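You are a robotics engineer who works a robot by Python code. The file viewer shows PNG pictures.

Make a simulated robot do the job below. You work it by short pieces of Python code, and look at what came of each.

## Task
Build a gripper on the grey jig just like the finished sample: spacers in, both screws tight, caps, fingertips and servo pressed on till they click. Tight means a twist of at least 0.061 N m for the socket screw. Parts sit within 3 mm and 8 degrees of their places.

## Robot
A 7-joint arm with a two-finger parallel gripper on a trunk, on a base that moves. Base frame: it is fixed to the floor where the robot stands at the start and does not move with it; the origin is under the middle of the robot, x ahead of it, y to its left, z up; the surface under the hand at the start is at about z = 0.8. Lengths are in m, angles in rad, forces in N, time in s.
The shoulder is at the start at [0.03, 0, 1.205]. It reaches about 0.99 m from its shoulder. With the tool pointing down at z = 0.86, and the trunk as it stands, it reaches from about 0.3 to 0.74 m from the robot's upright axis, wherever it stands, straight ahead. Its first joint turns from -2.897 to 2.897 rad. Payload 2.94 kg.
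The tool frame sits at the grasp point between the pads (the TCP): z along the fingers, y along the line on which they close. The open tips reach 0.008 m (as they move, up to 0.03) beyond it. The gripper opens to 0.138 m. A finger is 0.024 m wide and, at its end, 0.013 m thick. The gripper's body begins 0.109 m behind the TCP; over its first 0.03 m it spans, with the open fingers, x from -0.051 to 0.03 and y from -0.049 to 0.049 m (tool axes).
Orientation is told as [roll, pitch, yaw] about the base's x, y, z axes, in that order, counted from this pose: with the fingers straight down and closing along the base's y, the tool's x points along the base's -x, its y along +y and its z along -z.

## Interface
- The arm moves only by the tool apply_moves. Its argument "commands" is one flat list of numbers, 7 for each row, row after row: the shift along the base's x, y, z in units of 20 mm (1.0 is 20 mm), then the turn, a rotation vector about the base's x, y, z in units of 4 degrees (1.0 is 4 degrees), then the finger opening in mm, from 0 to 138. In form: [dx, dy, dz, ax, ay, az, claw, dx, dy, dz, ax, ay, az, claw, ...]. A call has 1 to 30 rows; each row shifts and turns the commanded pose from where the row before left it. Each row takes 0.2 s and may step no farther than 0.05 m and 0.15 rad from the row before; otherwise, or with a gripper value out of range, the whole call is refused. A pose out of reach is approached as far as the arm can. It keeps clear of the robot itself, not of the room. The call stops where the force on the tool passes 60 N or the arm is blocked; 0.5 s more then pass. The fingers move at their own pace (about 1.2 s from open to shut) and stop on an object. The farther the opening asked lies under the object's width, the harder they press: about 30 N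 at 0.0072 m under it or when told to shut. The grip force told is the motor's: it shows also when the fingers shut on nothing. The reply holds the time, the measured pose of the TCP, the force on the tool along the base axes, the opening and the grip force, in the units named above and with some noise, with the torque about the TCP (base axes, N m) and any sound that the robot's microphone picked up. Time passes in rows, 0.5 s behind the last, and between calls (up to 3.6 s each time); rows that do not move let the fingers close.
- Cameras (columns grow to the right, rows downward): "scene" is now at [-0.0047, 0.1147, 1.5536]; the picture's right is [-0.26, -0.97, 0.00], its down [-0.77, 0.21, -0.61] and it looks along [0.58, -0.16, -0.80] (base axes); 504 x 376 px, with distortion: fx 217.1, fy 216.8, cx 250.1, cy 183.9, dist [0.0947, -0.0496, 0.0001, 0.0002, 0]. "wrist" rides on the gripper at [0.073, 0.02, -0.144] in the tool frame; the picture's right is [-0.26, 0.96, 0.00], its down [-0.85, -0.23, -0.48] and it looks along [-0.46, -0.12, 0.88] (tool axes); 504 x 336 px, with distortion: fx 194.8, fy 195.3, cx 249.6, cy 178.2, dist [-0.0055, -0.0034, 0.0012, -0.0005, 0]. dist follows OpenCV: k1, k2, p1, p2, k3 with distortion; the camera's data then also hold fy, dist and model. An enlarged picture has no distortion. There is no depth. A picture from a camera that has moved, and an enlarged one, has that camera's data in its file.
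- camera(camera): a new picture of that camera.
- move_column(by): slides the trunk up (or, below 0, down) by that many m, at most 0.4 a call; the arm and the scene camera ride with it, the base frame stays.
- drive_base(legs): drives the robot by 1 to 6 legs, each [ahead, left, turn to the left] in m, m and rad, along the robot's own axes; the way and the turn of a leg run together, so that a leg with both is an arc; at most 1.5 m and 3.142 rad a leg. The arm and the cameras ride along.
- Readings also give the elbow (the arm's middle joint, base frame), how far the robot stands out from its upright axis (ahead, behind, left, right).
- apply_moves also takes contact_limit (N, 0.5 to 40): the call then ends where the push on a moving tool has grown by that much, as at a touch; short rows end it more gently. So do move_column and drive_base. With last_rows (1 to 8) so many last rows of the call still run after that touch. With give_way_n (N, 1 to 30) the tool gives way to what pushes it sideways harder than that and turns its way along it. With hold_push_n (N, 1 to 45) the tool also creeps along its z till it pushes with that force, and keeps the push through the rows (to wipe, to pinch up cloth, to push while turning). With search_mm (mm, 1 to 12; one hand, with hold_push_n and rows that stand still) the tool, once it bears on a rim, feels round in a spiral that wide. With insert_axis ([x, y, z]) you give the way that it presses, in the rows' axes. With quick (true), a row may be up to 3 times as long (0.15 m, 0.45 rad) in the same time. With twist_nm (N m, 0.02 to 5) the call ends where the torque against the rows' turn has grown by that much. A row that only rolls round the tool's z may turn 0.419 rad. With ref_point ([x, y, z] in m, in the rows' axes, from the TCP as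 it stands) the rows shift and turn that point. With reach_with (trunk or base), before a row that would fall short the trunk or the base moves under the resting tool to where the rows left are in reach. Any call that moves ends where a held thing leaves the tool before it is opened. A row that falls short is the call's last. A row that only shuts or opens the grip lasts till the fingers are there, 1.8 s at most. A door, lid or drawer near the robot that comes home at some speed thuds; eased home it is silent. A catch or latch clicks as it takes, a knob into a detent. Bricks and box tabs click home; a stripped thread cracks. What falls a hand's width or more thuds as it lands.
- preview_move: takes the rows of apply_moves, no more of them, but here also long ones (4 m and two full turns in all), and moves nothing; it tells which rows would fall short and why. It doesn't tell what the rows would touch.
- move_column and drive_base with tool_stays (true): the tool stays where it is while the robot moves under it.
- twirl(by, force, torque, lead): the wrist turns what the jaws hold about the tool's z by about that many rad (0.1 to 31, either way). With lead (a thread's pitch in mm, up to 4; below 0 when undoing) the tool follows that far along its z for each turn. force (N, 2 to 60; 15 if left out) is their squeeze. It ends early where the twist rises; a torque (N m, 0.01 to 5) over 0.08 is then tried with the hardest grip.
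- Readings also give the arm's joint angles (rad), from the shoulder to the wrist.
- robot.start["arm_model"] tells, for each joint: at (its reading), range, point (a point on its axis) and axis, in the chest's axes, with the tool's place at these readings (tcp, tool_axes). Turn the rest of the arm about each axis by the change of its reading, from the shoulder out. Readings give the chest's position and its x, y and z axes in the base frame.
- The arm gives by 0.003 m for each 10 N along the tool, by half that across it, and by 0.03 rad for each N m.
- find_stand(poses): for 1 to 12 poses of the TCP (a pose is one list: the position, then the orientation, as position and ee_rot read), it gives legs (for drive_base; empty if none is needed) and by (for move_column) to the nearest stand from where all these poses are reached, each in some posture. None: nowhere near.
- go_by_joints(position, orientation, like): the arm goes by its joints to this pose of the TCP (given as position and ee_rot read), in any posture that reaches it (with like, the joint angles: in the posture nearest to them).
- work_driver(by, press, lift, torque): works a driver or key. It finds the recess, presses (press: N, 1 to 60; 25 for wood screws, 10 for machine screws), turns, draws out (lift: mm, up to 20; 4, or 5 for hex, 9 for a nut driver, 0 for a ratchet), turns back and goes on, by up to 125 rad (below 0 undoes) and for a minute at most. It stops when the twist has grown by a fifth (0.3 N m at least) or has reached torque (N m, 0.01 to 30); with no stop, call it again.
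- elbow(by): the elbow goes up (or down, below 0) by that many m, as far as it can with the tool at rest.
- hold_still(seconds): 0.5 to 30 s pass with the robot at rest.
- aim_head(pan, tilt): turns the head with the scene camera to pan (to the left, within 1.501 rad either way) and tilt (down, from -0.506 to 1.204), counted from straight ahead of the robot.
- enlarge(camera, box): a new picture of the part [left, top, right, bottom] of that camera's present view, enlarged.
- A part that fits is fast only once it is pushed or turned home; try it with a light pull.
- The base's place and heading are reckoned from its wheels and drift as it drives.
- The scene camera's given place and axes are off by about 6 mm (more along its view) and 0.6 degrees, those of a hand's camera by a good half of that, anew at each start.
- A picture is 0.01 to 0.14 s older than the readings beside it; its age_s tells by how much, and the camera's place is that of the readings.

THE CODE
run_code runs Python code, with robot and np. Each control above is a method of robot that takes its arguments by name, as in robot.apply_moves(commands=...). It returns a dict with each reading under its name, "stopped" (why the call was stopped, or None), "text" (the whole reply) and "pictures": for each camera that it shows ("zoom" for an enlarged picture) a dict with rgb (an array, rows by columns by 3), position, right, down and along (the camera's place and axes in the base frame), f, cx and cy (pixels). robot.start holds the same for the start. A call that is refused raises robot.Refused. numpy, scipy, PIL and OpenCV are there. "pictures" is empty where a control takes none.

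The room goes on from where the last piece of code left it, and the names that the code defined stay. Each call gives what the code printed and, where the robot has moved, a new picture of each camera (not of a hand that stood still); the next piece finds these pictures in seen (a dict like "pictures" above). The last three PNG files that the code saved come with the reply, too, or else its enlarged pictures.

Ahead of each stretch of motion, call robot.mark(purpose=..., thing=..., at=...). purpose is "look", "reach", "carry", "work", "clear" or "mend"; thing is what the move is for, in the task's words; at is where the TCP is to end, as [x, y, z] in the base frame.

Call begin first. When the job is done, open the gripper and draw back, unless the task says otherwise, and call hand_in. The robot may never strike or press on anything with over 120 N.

Request:
begin()

```text
The code runs in /workdir/runs/start0.
t: 0.0
position: [0.1835, -0.3039, 1.1257]
ee_rot: [-0.001, 0.001, -0.001]
force: [0.1, -0.1, -0.1]
wrist_torque: [0.02, 0.0, -0.03]
gripper_width: 0.1382
grasp_force: 0.0
joint angles: [0.127, -0.019, -0.969, 2.176, -0.019, 0.976, -1.086]
elbow: [0.039, -0.0288, 1.5643]
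trunk travel left (down, up): [-0.425, 0.029]
robot x, y, heading: [0.0007, 0.0012, 0.002]
stands out: [0.283, 0.283, 0.283, 0.396]
chest position: [0.0002, -0.0002, 1.2043]
chest axes: [[1.0, 0.0, 0.0], [0.0, 1.0, 0.0], [0.0, 0.0, 1.0]]
head pan, tilt: [-0.264, 0.92]
at 0 s; pictures: scene, wrist
```

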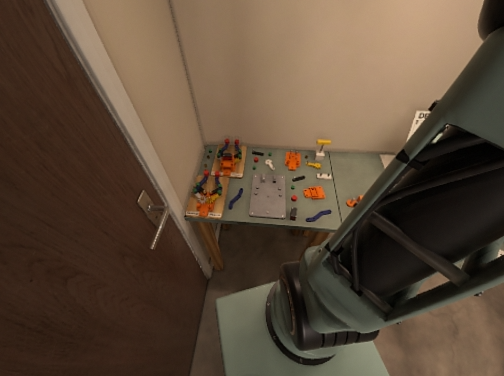

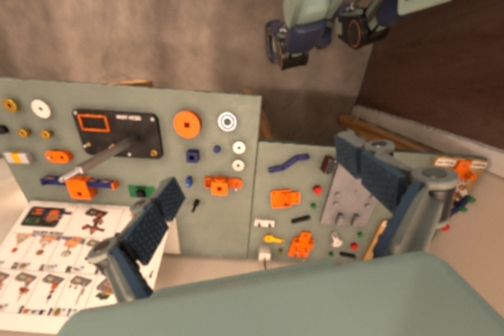

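```python
print(robot.start.keys())
print(robot.start['arm_model'])
for k,v in robot.start['pictures'].items(): print(k,{a:b for a,b in v.items() if a!='rgb'})
from PIL import Image
def sv(p,name,s=1):
    im=Image.fromarray(p['rgb'])
    if s!=1: im=im.resize((int(im.width*s),int(im.height*s)),Image.LANCZOS)
    im.save(name)
r=robot.enlarge(camera='scene',box=[180,125,350,235])
p=r['pictures']['zoom']; print(p['rgb'].shape,{a:b for a,b in p.items() if a!='rgb'}); print(r['text'])
sv(p,'a.png',2)
r=robot.enlarge(camera='scene',box=[180,130,264,230])
p=r['pictures']['zoom']; print(p['rgb'].shape)
sv(p,'b.png',2)
r=robot.enlarge(camera='scene',box=[255,130,345,230])
p=r['pictures']['zoom']; print(p['rgb'].shape)
sv(p,'c.png',2)
```

```text
dict_keys(['stopped', 'text', 't', 'position', 'ee_rot', 'force', 'wrist_torque', 'gripper_width', 'grasp_force', 'joint angles', 'elbow', 'trunk travel left (down, up)', 'robot x, y, heading', 'stands out', 'chest position', 'chest axes', 'head pan, tilt', 'pictures', 'arm_model'])
{'at': [0.12776, -0.0185, -0.96779, 2.17643, -0.01833, 0.97599, -1.08507], 'range': [[-2.86234, 2.86234], [-1.46608, 2.05949], [-2.56563, 2.56563], [0.03491, 2.56563], [-2.86234, 2.86234], [-2.00713, 2.00713], [-3.00197, 3.00197]], 'point': [[0.03, 0.0, -0.14], [0.03, 0.0, 0.0], [0.028, 0.0002, 0.108], [0.039, -0.0296, 0.3603], [0.0907, -0.1288, 0.3258], [0.1827, -0.3032, 0.1924], [0.1827, -0.3032, 0.1224]], 'axis': [[0.0, 0.0, -1.0], [0.1274, 0.9919, 0.0], [-0.0184, 0.0024, 0.9998], [0.8891, 0.4575, 0.0153], [0.3865, -0.7324, -0.5605], [0.8844, 0.4667, 0.0001], [0.0, 0.0002, -1.0]], 'slides': [False, False, False, False, False, False, False], 'tcp': [0.1827, -0.3031, -0.0796], 'tool_axes': [[-1.0, 0.0001, 0.0], [0.0001, 1.0, 0.0002], [0.0, 0.0002, -1.0]]}
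scene {'position': array([-0.0047,  0.1147,  1.5536]), 'right': array([-0.261 , -0.9653,  0.    ]), 'down': array([-0.7681,  0.2077, -0.6057]), 'along': array([ 0.5847, -0.1581, -0.7957]), 'f': 217.1, 'cx': 250.1, 'cy': 183.9, 'fy': 216.8, 'dist': array([ 0.0947, -0.0496,  0.0001,  0.0002,  0.    ]), 'model': 'radial', 'age_s': 0.025}
wrist {'position': array([ 0.109 , -0.2832,  1.2703]), 'right': array([ 2.615e-01,  9.652e-01, -1.000e-04]), 'down': array([ 0.8488, -0.2299,  0.4762]), 'along': array([ 0.4596, -0.1246, -0.8794]), 'f': 194.8, 'cx': 249.6, 'cy': 178.2, 'fy': 195.3, 'dist': array([-0.0055, -0.0034,  0.0012, -0.0005,  0.    ]), 'model': 'radial', 'age_s': 0.026}
(376, 504, 3) {'position': array([-0.0047,  0.1147,  1.5536]), 'right': array([-0.261 , -0.9653,  0.    ]), 'down': array([-0.7681,  0.2077, -0.6057]), 'along': array([ 0.5847, -0.1581, -0.7957]), 'f': 652.8, 'cx': 208.7, 'cy': 199.7, 'age_s': 0.025}
3.01 times; it has an f, cx and cy of its own
(376, 504, 3)
(376, 504, 3)
at 0 s; pictures: a.png, b.png, c.png
```

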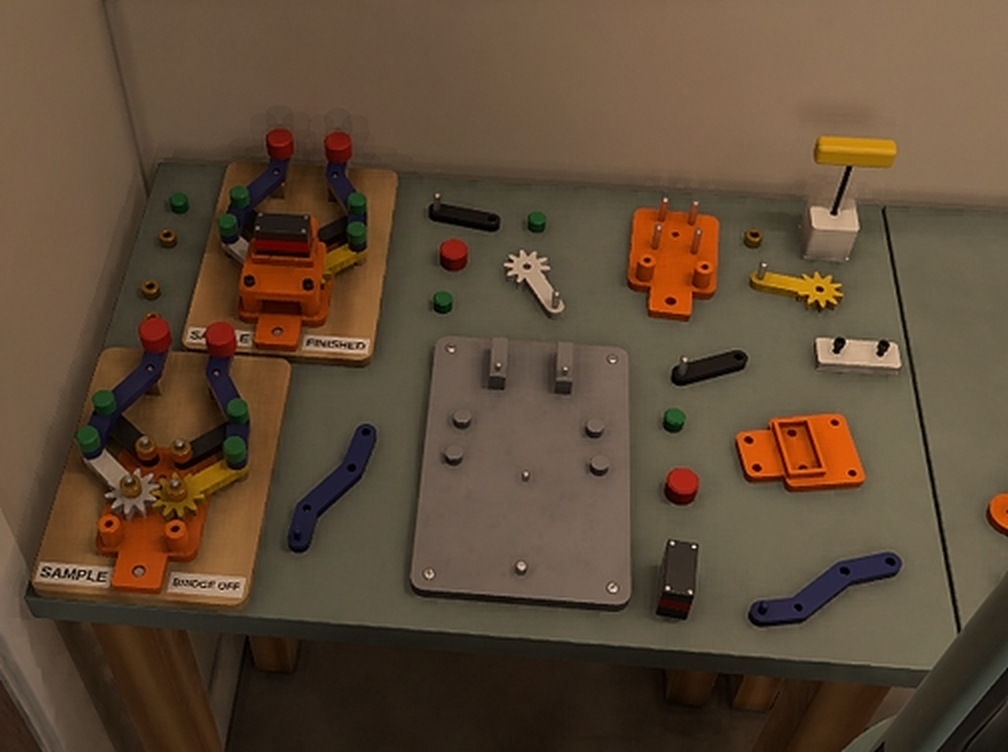

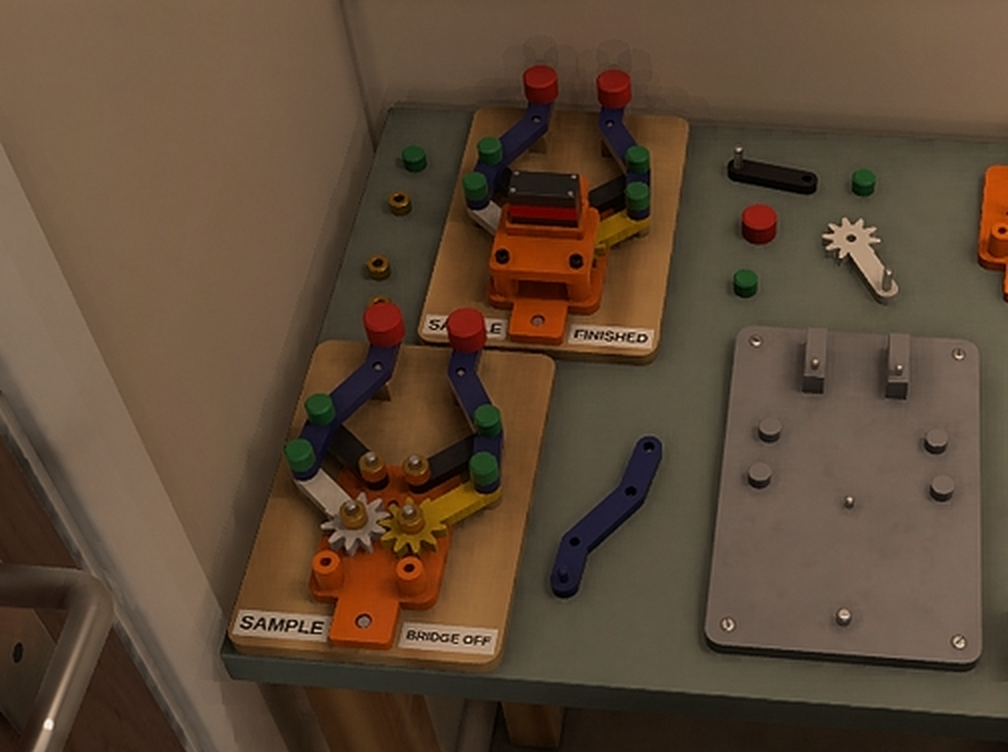

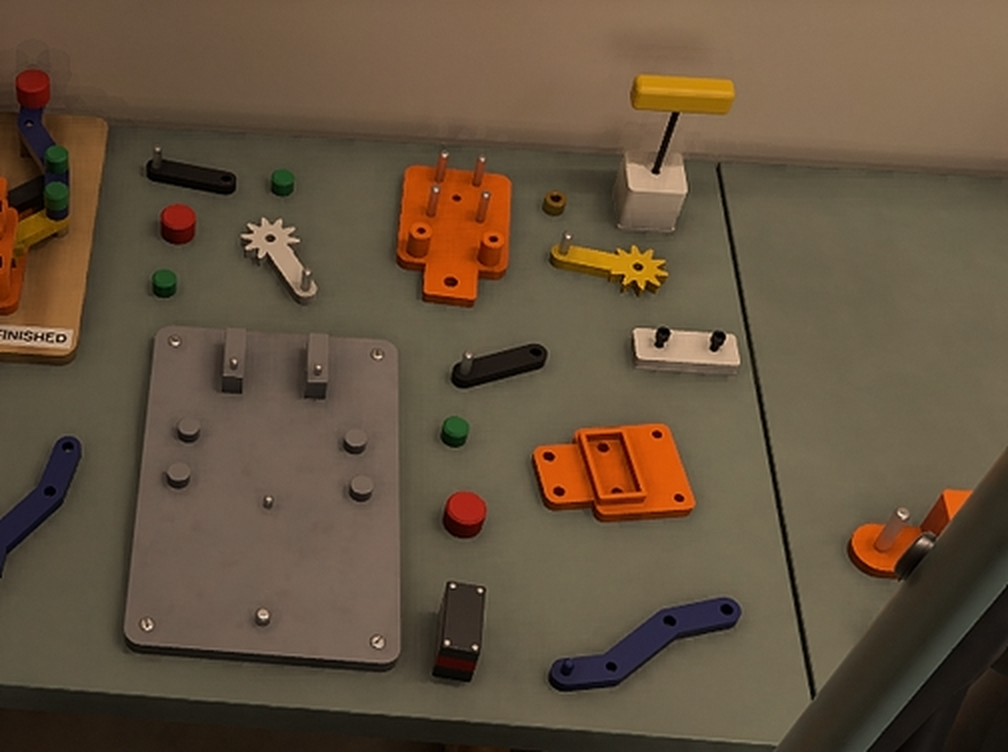

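```python
def zoom(cam,box,name=None,s=2):
    r=robot.enlarge(camera=cam,box=list(box))
    p=r['pictures']['zoom']
    if name: sv(p,name,s)
    return p
p=zoom('wrist',[0,190,180,320],'a.png',2)
p=zoom('wrist',[0,75,260,230],'b.png',2)
p=zoom('wrist',[245,135,400,275],'c.png',2)
```

```text
at 0 s; pictures: a.png, b.png, c.png
```

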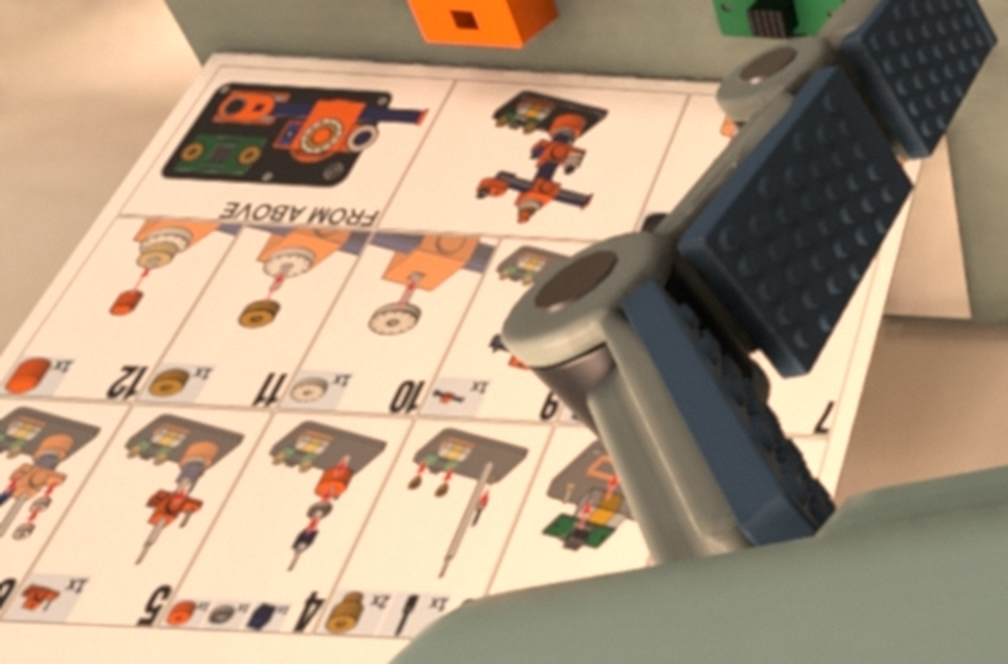

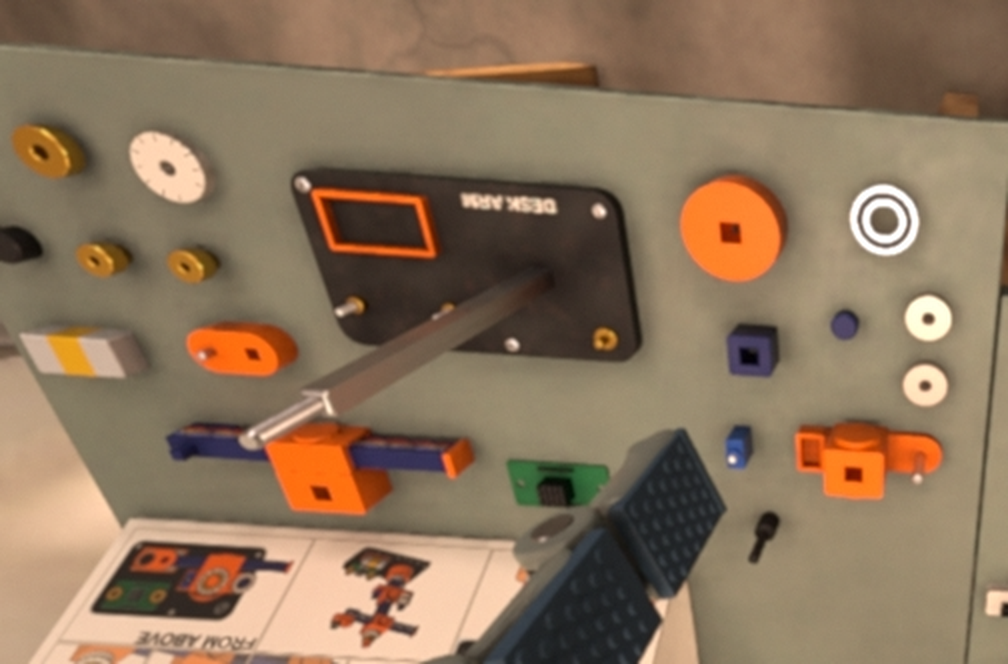

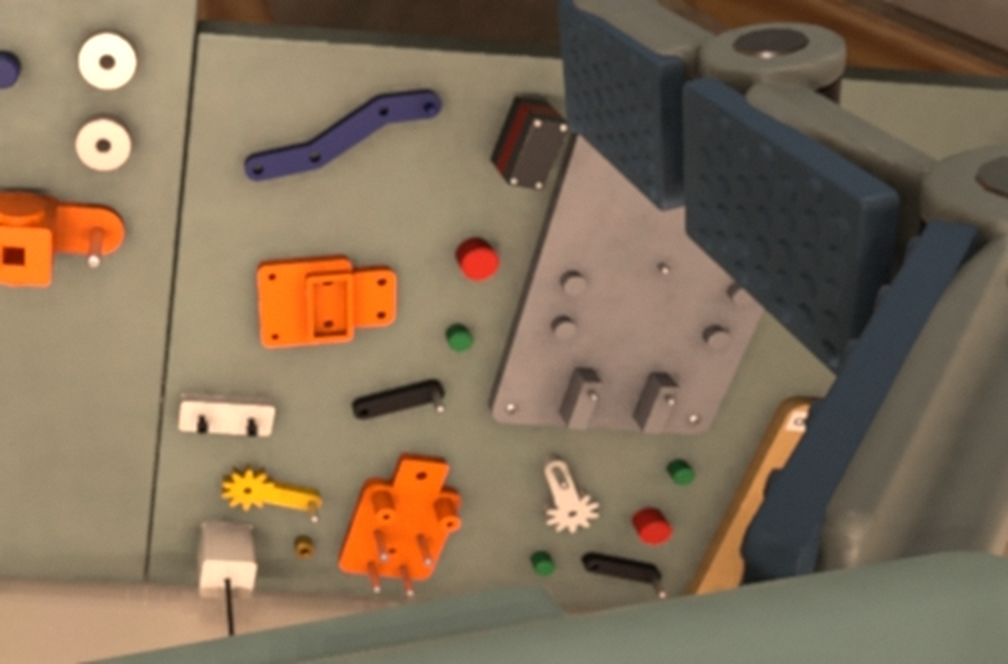

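```python
S0={}
S0['off']=zoom('scene',[183,172,233,222],'a.png',2.5)
S0['fin']=zoom('scene',[205,135,255,181],'b.png',2.5)
S0['jig']=zoom('scene',[243,170,293,222],'c.png',2.5)
for k,p in S0.items(): print(k,p['f'],p['cx'],p['cy'],p['rgb'].shape)
```

```text
off 1638.7 567.2 89.5 (376, 504, 3)
fin 1781.4 416.2 399.8 (376, 504, 3)
jig 1574.1 122.7 100.9 (376, 504, 3)
at 0 s; pictures: a.png, b.png, c.png
```

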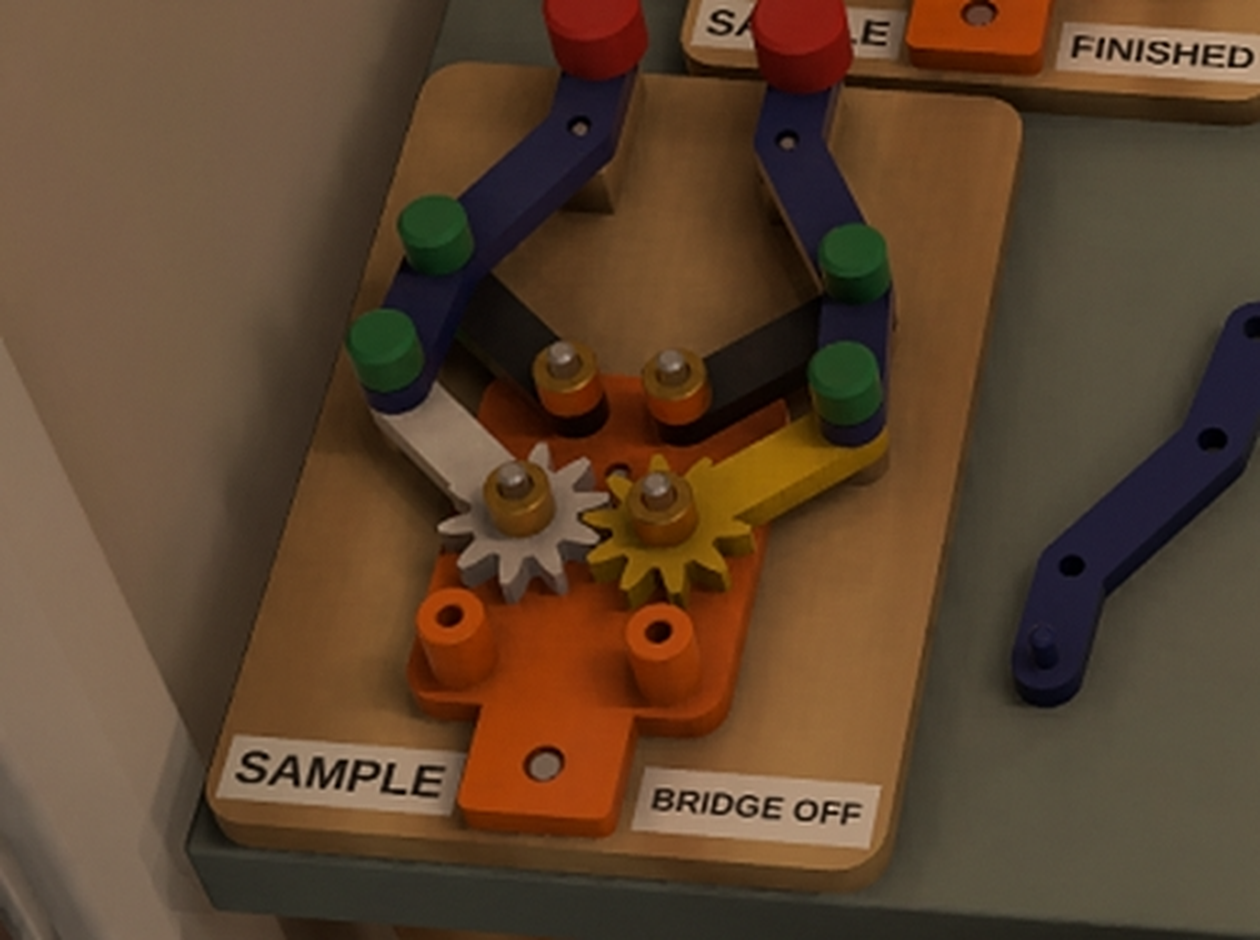

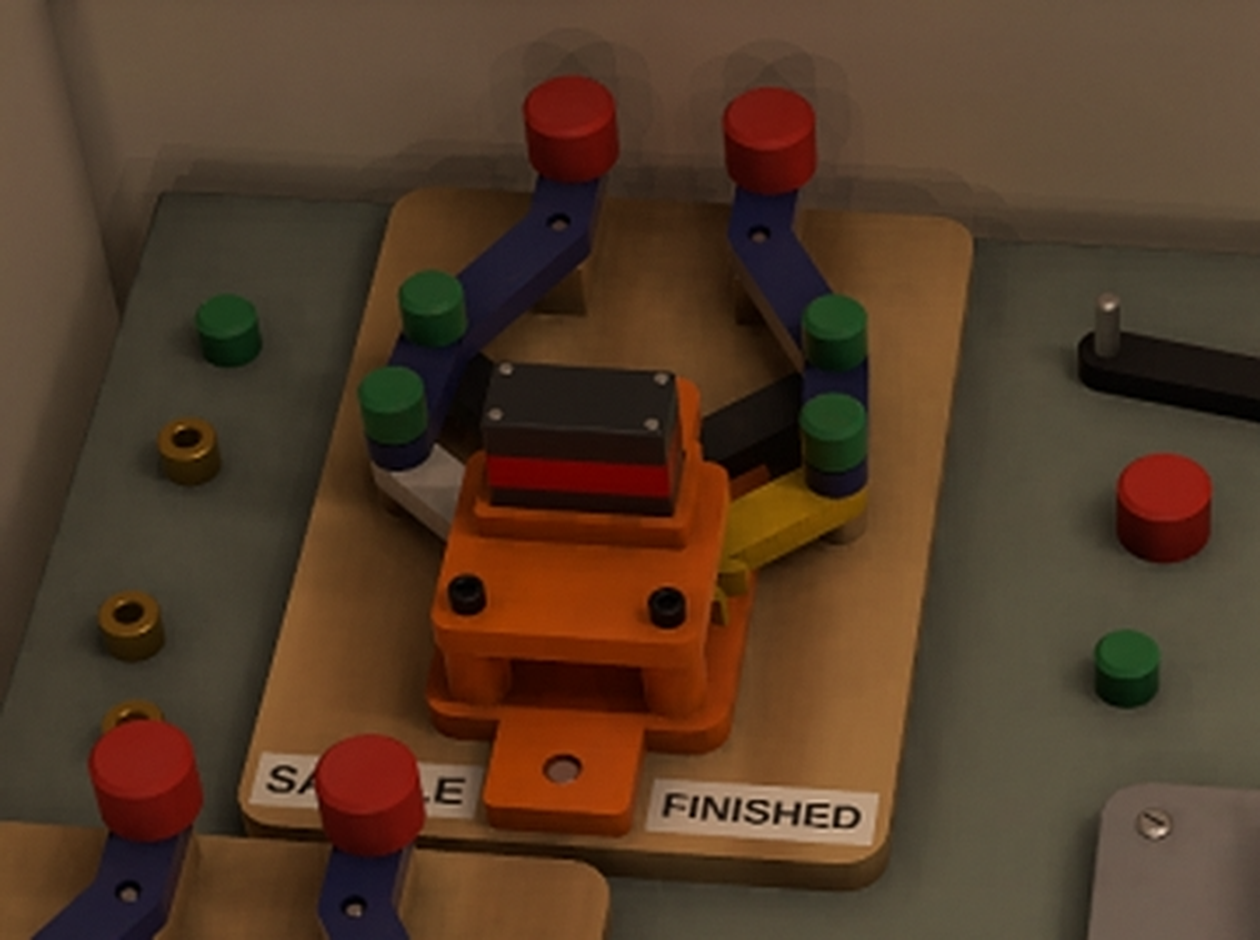

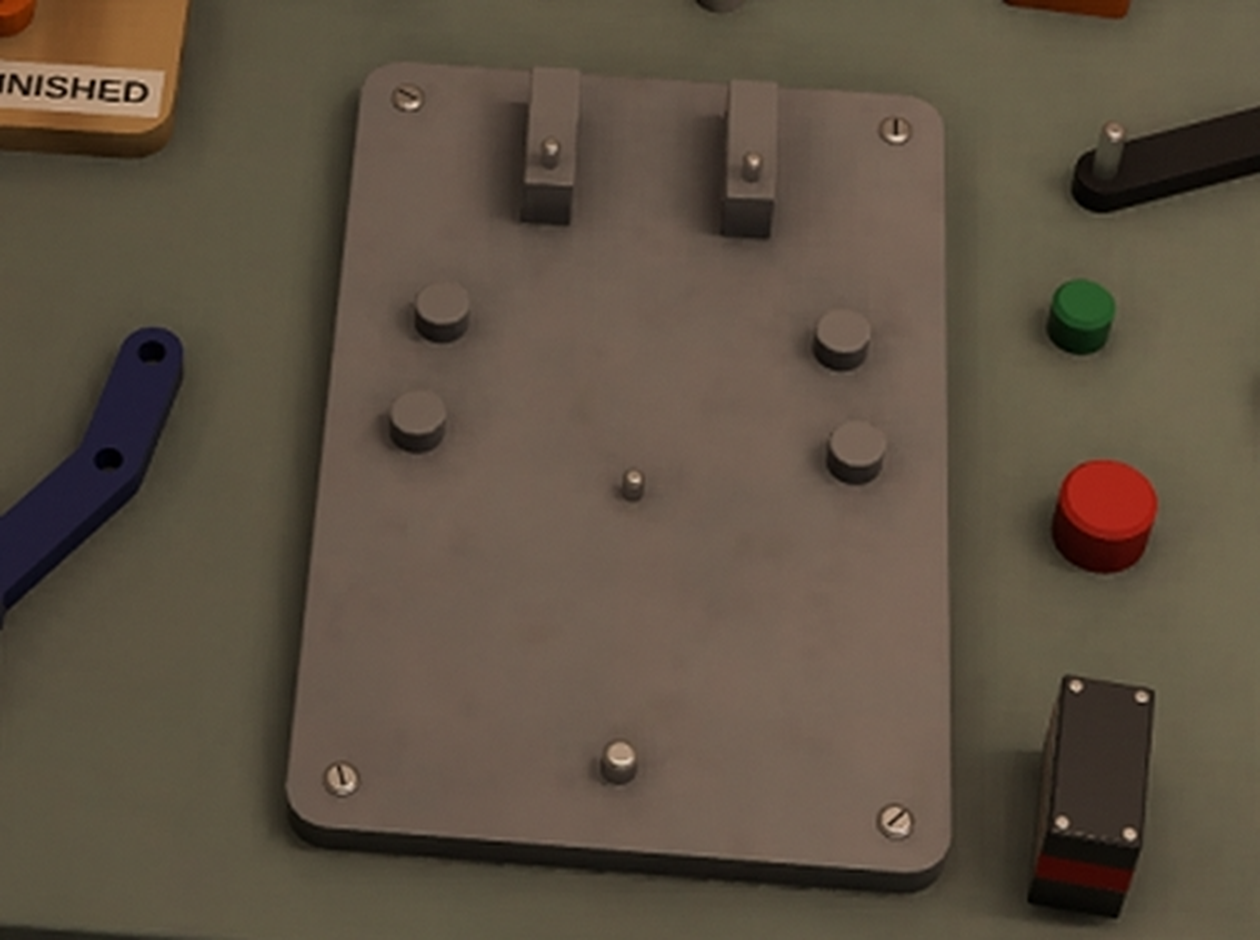

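```python
S0['p1']=zoom('scene',[246,140,296,178],'a.png',2.5)
S0['p2']=zoom('scene',[283,133,343,183],'b.png',2.5)
S0['p3']=zoom('scene',[285,177,340,226],'c.png',2.5)
```

```text
at 0 s; pictures: a.png, b.png, c.png
```

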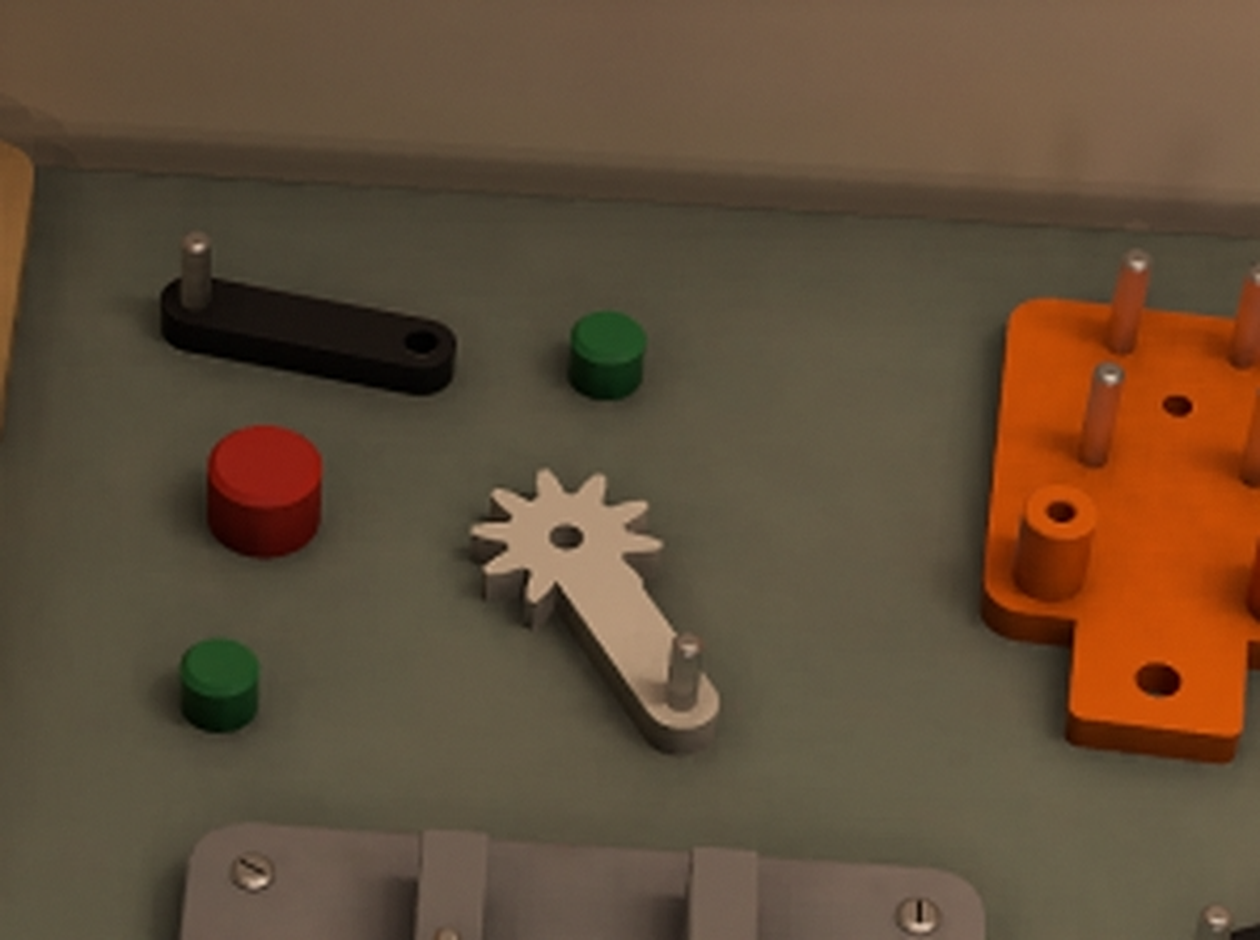

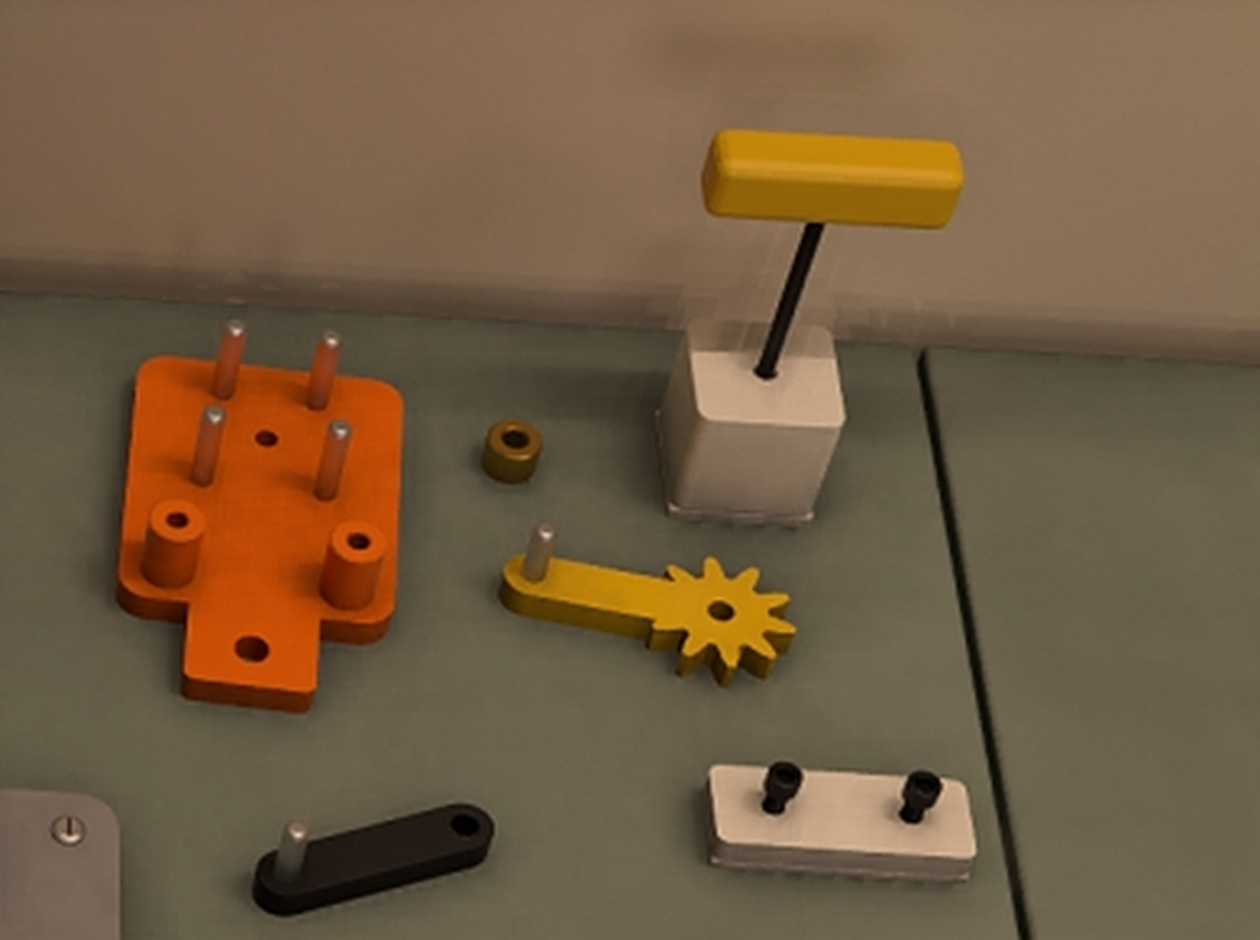

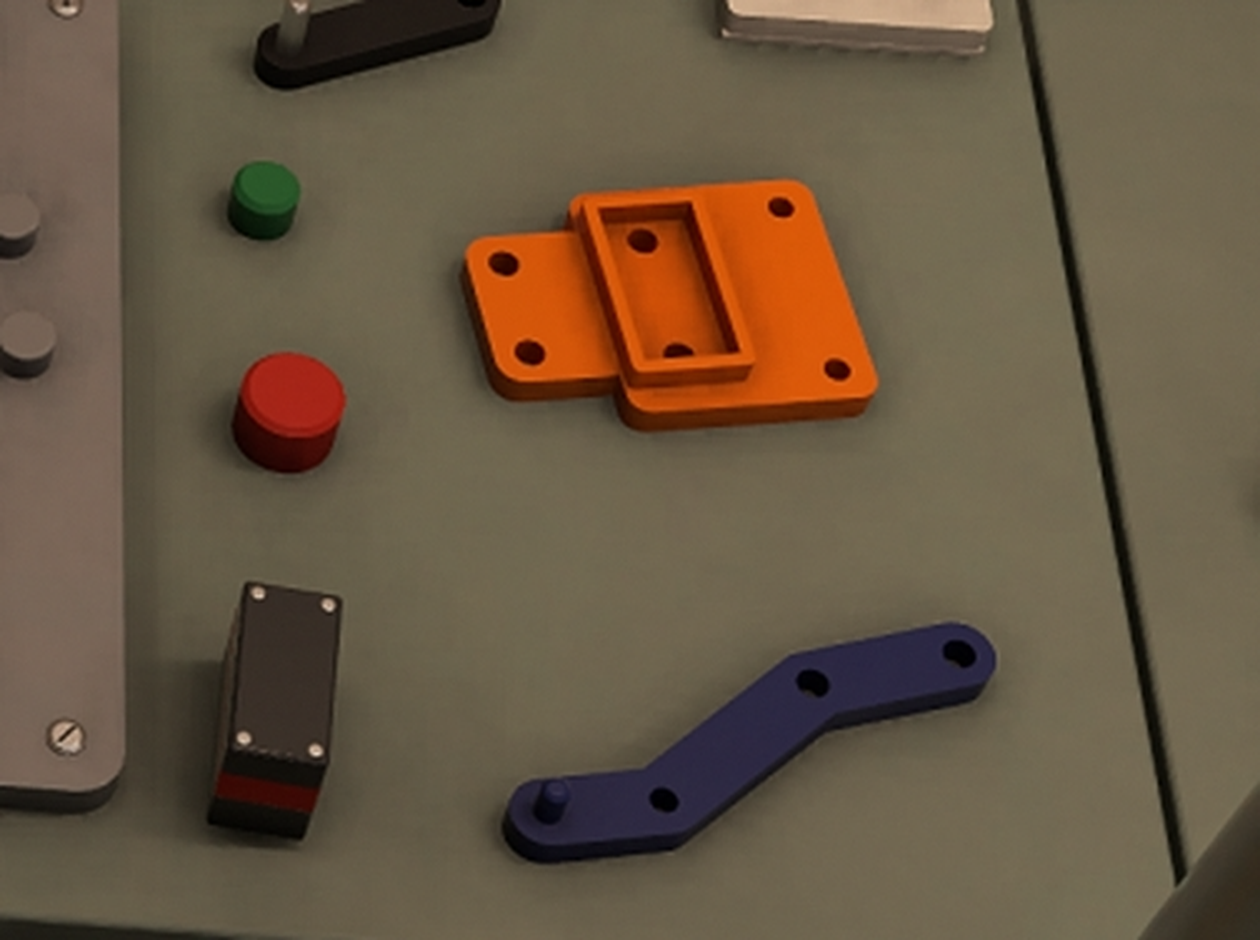

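```python
import cv2
from scipy.spatial.transform import Rotation as Rot
from scipy.optimize import least_squares
np.set_printoptions(precision=4,suppress=True,linewidth=150)
def camR(p):
    M=np.array([p['right'],p['down'],p['along']],float)
    U,_,Vt=np.linalg.svd(M); return U@Vt
def ray(p,u,v,s=1):
    u=(u+0.5)/s-0.5; v=(v+0.5)/s-0.5
    if 'dist' in p:
        K=np.array([[p['f'],0,p['cx']],[0,p['fy'],p['cy']],[0,0,1]])
        x,y=cv2.undistortPoints(np.array([[[u,v]]],float),K,np.array(p['dist']))[0,0]
    else: x=(u-p['cx'])/p['f']; y=(v-p['cy'])/p['f']
    d=camR(p).T@np.array([x,y,1.]); return np.array(p['position'],float),d/np.linalg.norm(d)
def onz(p,u,v,z,s=1):
    o,d=ray(p,u,v,s); return o+d*(z-o[2])/d[2]
def proj(p,X,s=1):
    X=np.asarray(X,float); c=(X-p['position'])@camR(p).T
    x=c[...,0]/c[...,2]; y=c[...,1]/c[...,2]; fy=p['f']
    if 'dist' in p:
        k1,k2,p1,p2,k3=p['dist']; r2=x*x+y*y; g=1+k1*r2+k2*r2*r2+k3*r2**3
        x,y=x*g+2*p1*x*y+p2*(r2+2*x*x), y*g+p1*(r2+2*y*y)+2*p2*x*y; fy=p['fy']
    return np.stack([(x*p['f']+p['cx']+0.5)*s-0.5,(y*fy+p['cy']+0.5)*s-0.5],-1)
def tri(rays):
    A=np.zeros((3,3));b=np.zeros(3)
    for o,d in rays:
        M=np.eye(3)-np.outer(d,d);A+=M;b+=M@o
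    X=np.linalg.solve(A,b)
    return X,[round(1000*np.linalg.norm(np.cross(X-o,d)),2) for o,d in rays]
W0=zoom('wrist',[245,135,400,275])
print('cap', tri([ray(S0['p3'],265,186,2.5),ray(W0,460,338,2)]))
print('bridge hole', tri([ray(S0['p3'],781,207,2.5),ray(W0,270,337,2)]))
print('bridge hole', tri([ray(S0['p3'],504,263,2.5),ray(W0,381,315,2)]))
print('finger hole', tri([ray(S0['p3'],959,654,2.5),ray(W0,256,166,2)]))
print('jig screw', tri([ray(S0['jig'],895,129,2.5),ray(W0,511,408,2)]))
print('jig screw', tri([ray(S0['jig'],407,97,2.5),ray(W0,693,419,2)]))
print('gear hole', tri([ray(S0['p2'],721,610,2.5),ray(W0,248,490,2)]))
print('gear hole', tri([ray(S0['p1'],566,536,2.5),ray(W0,572,513,2)]))
print('base hole', tri([ray(S0['p2'],252,649,2.5),ray(W0,421,475,2)]))
```

```text
cap (array([ 0.4679, -0.1965,  0.8317]), [np.float64(1.73), np.float64(1.73)])
bridge hole (array([ 0.4377, -0.3035,  0.829 ]), [np.float64(3.68), np.float64(3.68)])
bridge hole (array([ 0.4376, -0.2385,  0.8315]), [np.float64(3.31), np.float64(3.31)])
finger hole (array([ 0.3278, -0.2884,  0.827 ]), [np.float64(2.95), np.float64(2.95)])
jig screw (array([ 0.5262, -0.1726,  0.8341]), [np.float64(2.4), np.float64(2.4)])
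jig screw (array([ 0.5666, -0.0644,  0.8323]), [np.float64(2.05), np.float64(2.05)])
gear hole (array([ 0.5449, -0.3411,  0.8396]), [np.float64(2.81), np.float64(2.81)])
gear hole (array([ 0.6266, -0.1415,  0.8345]), [np.float64(2.18), np.float64(2.18)])
base hole (array([ 0.5657, -0.2327,  0.8351]), [np.float64(2.71), np.float64(2.71)])
at 0 s; pictures: 014_zoom.png
```

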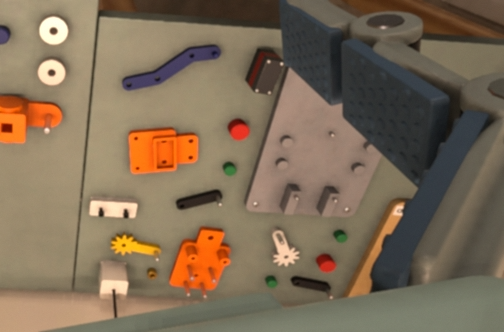

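```python
def rect(ps,z,x0,x1,y0,y1,res=0.0005,grid=0.02,ang=0,org=(0,0)):
    # top view: up = +x, left = +y (in a frame turned by ang about org)
    xs=np.arange(x1,x0,-res); ys=np.arange(y1,y0,-res)
    Y,X=np.meshgrid(ys,xs); c,s=np.cos(ang),np.sin(ang)
    P=np.stack([org[0]+c*X-s*Y,org[1]+s*X+c*Y,np.full_like(X,z)],-1)
    out=np.zeros(X.shape+(3,),np.uint8); best=np.full(X.shape,-1.)
    for p in ps:
        uv=proj(p,P).astype(np.float32); h,w=p['rgb'].shape[:2]
        m=np.minimum(np.minimum(uv[...,0],w-1-uv[...,0]),np.minimum(uv[...,1],h-1-uv[...,1]))
        im=cv2.remap(p['rgb'],uv[...,0],uv[...,1],cv2.INTER_CUBIC)
        k=(m>0)&(m>best); out[k]=im[k]; best[k]=m[k]
    if grid:
        o=out.copy()
        for g in np.arange(np.ceil(x0/grid)*grid,x1,grid):
            r=int(round((x1-g)/res)); cv2.line(o,(0,r),(out.shape[1],r),(255,255,255),1); cv2.putText(out,'%.3f'%g,(2,r-2),0,0.4,(255,255,0),1)
        for g in np.arange(np.ceil(y0/grid)*grid,y1,grid):
            r=int(round((y1-g)/res)); cv2.line(o,(r,0),(r,out.shape[0]),(255,255,255),1); cv2.putText(out,'%.3f'%g,(r+2,12),0,0.4,(255,255,0),1)
        out=cv2.addWeighted(out,0.8,o,0.2,0)
    return out
def gam(im,g=0.7): return (255*(im/255.)**g).astype(np.uint8)
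tiles=[]
for u in range(180,345,60):
    for v in range(130,230,42):
        tiles.append(zoom('scene',[u,v,u+72,v+54]))
Image.fromarray(gam(rect(tiles,0.81,0.28,0.82,-0.44,0.22,res=0.0005,grid=0.05))).save('a.png')
```

```text
at 0 s; pictures: a.png
```

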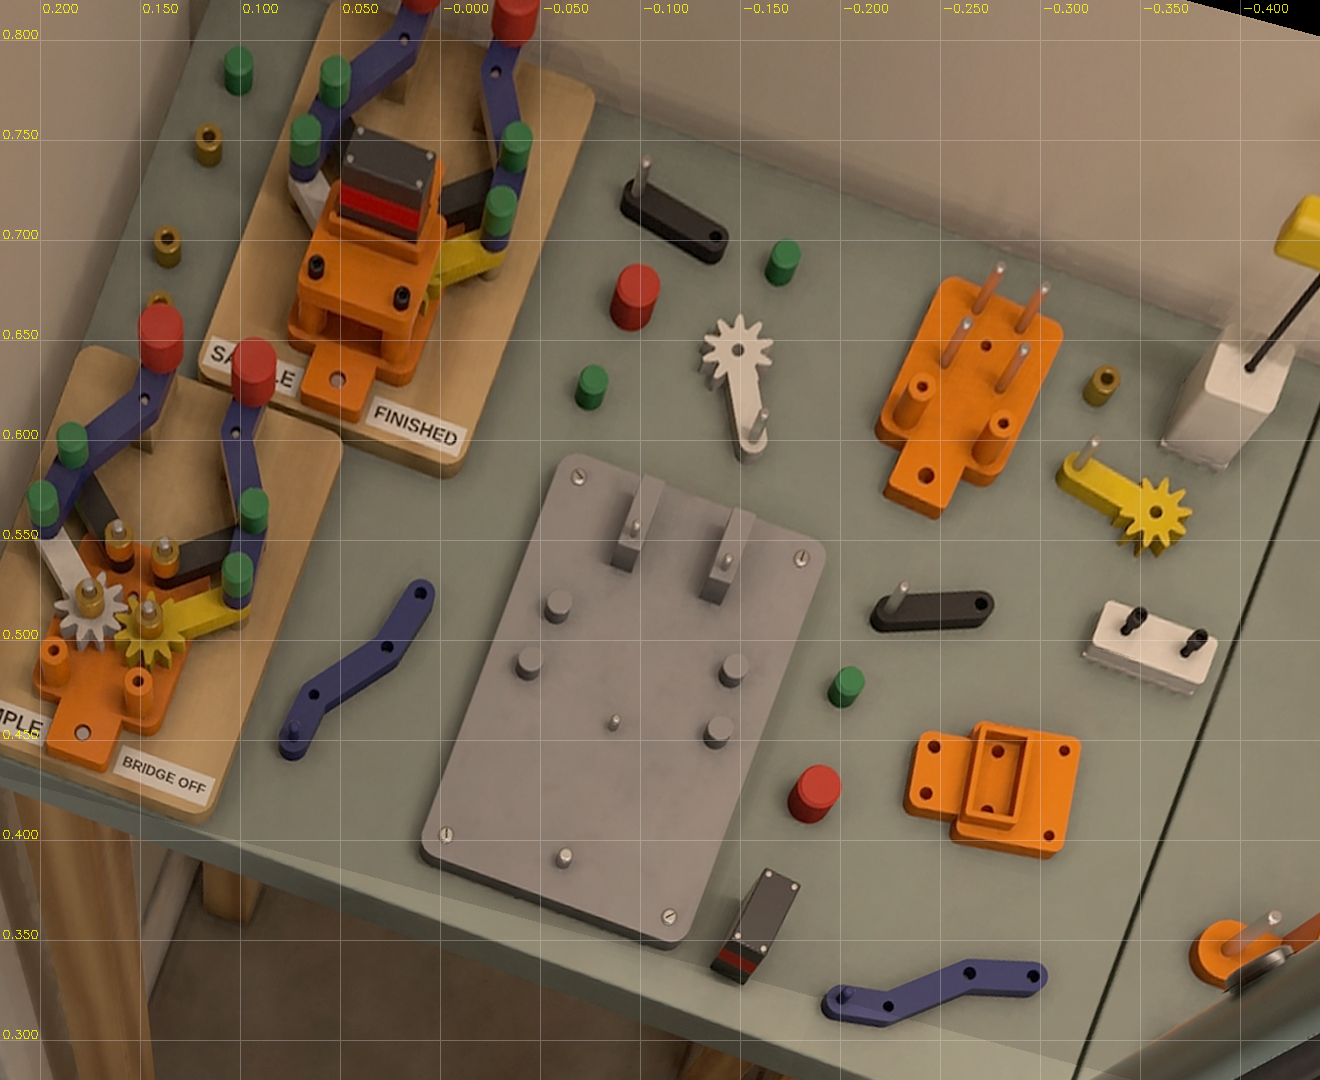

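```python
r=robot.camera(camera='wrist'); print(r.keys(), r['text'])
for i in range(4):
    r=robot.camera(camera='wrist'); p=r['pictures']['wrist']; print(p['position'],p['right'],p['along'],p['age_s'])
yaw=-0.35
poses=[[0.775,0.10,0.84,0,0,yaw],[0.35,-0.15,0.86,0,0,yaw],[0.32,-0.25,0.84,0,0,yaw],[0.60,-0.38,0.95,0,0,yaw],[0.39,-0.06,0.86,0,0,yaw],[0.71,-0.115,0.84,0,0,yaw]]
print(robot.find_stand(poses=poses)['text'])
p=zoom('scene',[120,100,420,376],'a.png',2.5)
p=zoom('wrist',[60,0,504,336],'b.png',2.5)
```

```text
dict_keys(['stopped', 'text', 'taken', 'pictures']) taken
[ 0.109  -0.2832  1.2703] [ 0.2615  0.9652 -0.0001] [ 0.4596 -0.1246 -0.8794] 0.026
[ 0.109  -0.2832  1.2703] [ 0.2615  0.9652 -0.0001] [ 0.4596 -0.1246 -0.8794] 0.026
[ 0.109  -0.2832  1.2703] [ 0.2615  0.9652 -0.0001] [ 0.4596 -0.1246 -0.8794] 0.026
[ 0.109  -0.2832  1.2703] [ 0.2615  0.9652 -0.0001] [ 0.4596 -0.1246 -0.8794] 0.026
legs: [[0.15, 0.075, 0.0]]
by: -0.2
at 0 s; pictures: scene, wrist, a.png, b.png
```

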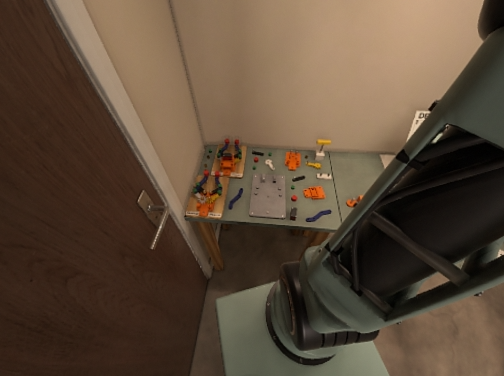

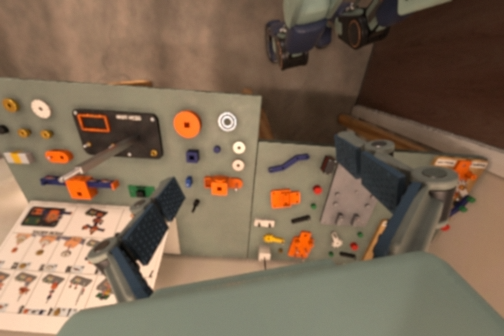

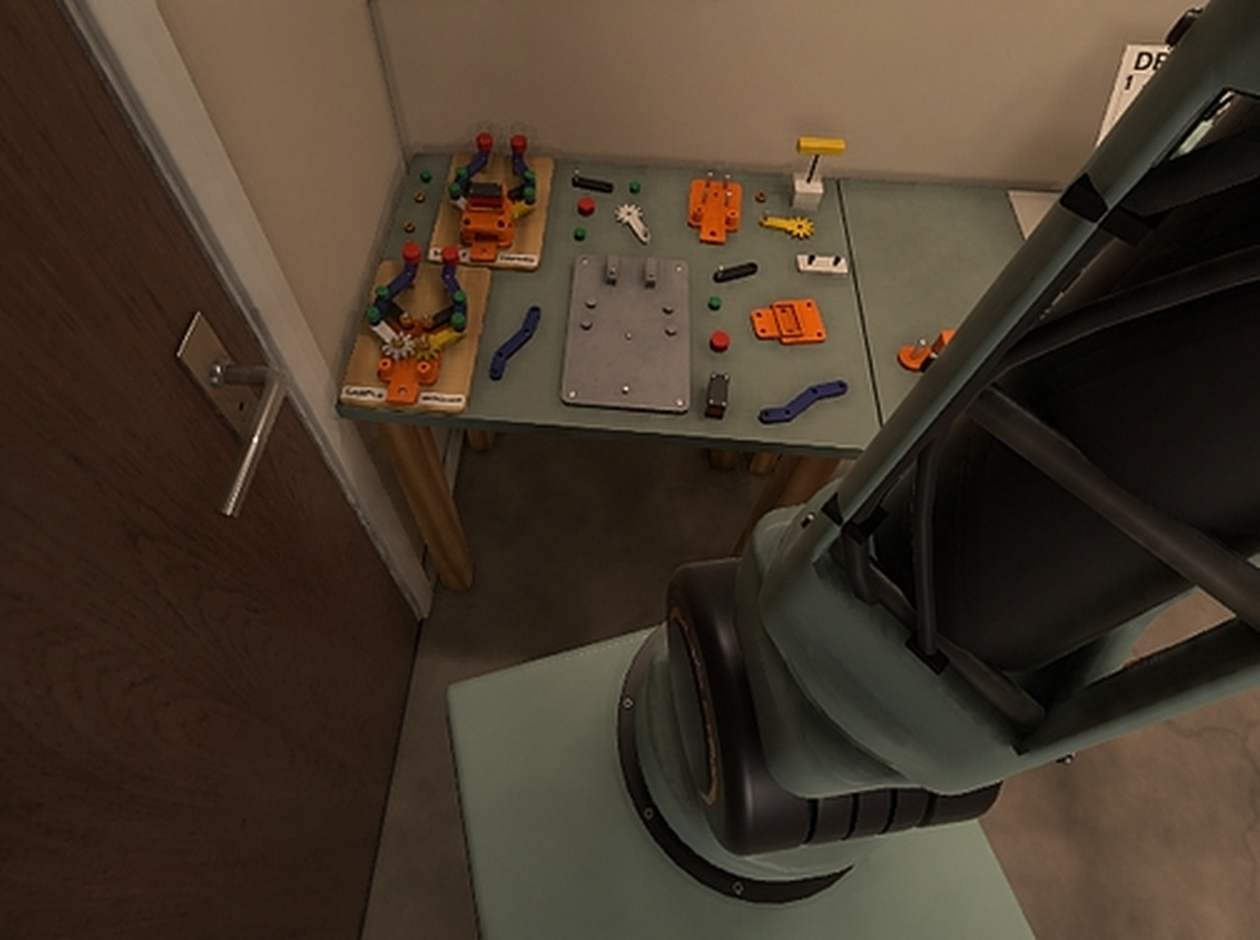

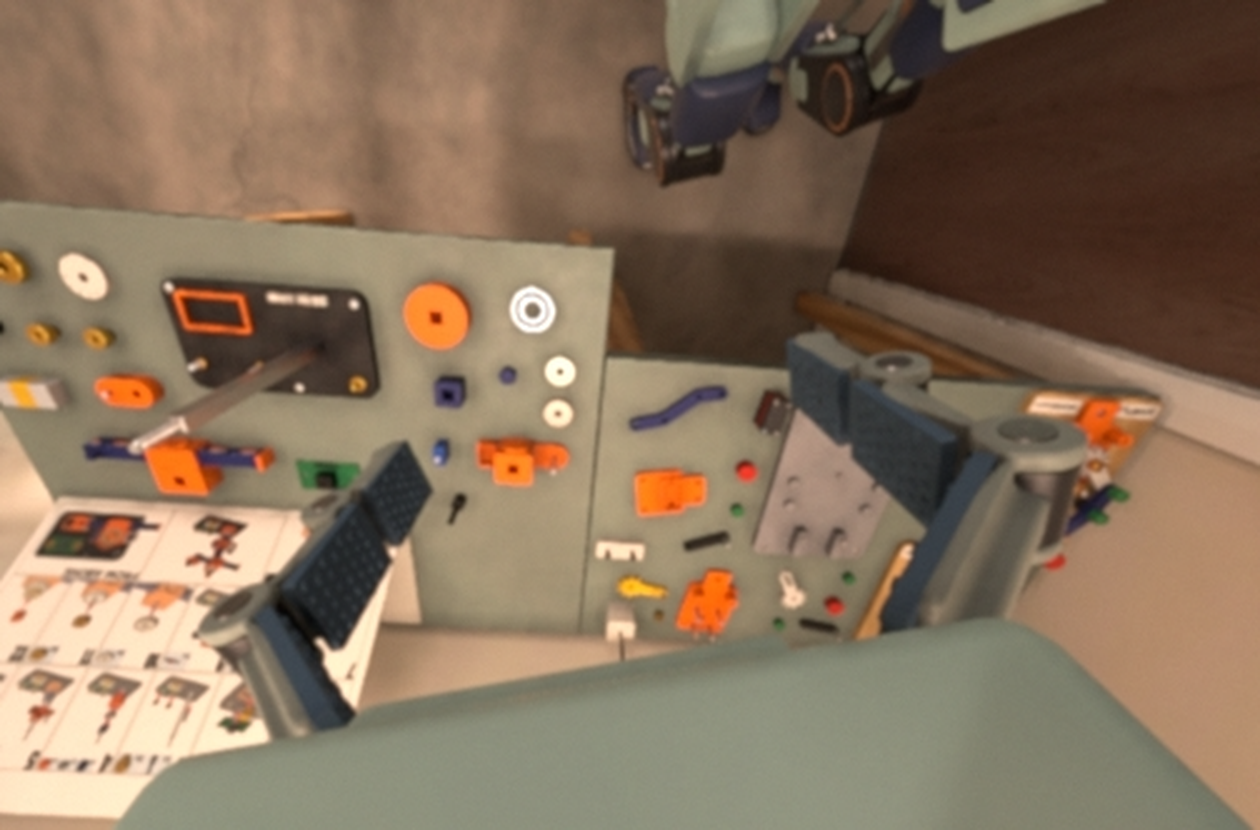

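```python
sc=robot.start['pictures']['scene']; wr=robot.start['pictures']['wrist']
ps=zoom('scene',[120,100,420,376]); pw=zoom('wrist',[200,0,504,200])
a=gam(rect([ps],0.0,-0.3,0.9,-0.6,0.6,res=0.002,grid=0.1),0.5)
b=gam(rect([pw],0.03,-0.3,0.9,-0.6,0.6,res=0.002,grid=0.1),0.6)
Image.fromarray(np.hstack([a,b])).save('a.png')
sv(pw,'b.png',2.5)
for z in [0.9,1.0,1.05]: print(z,onz(ps,448,688,z,2.5))
```

```text
0.9 [0.1283 0.1727 0.9   ]
1.0 [0.1079 0.1638 1.    ]
1.05 [0.0977 0.1594 1.05  ]
at 0 s; pictures: a.png, b.png
```

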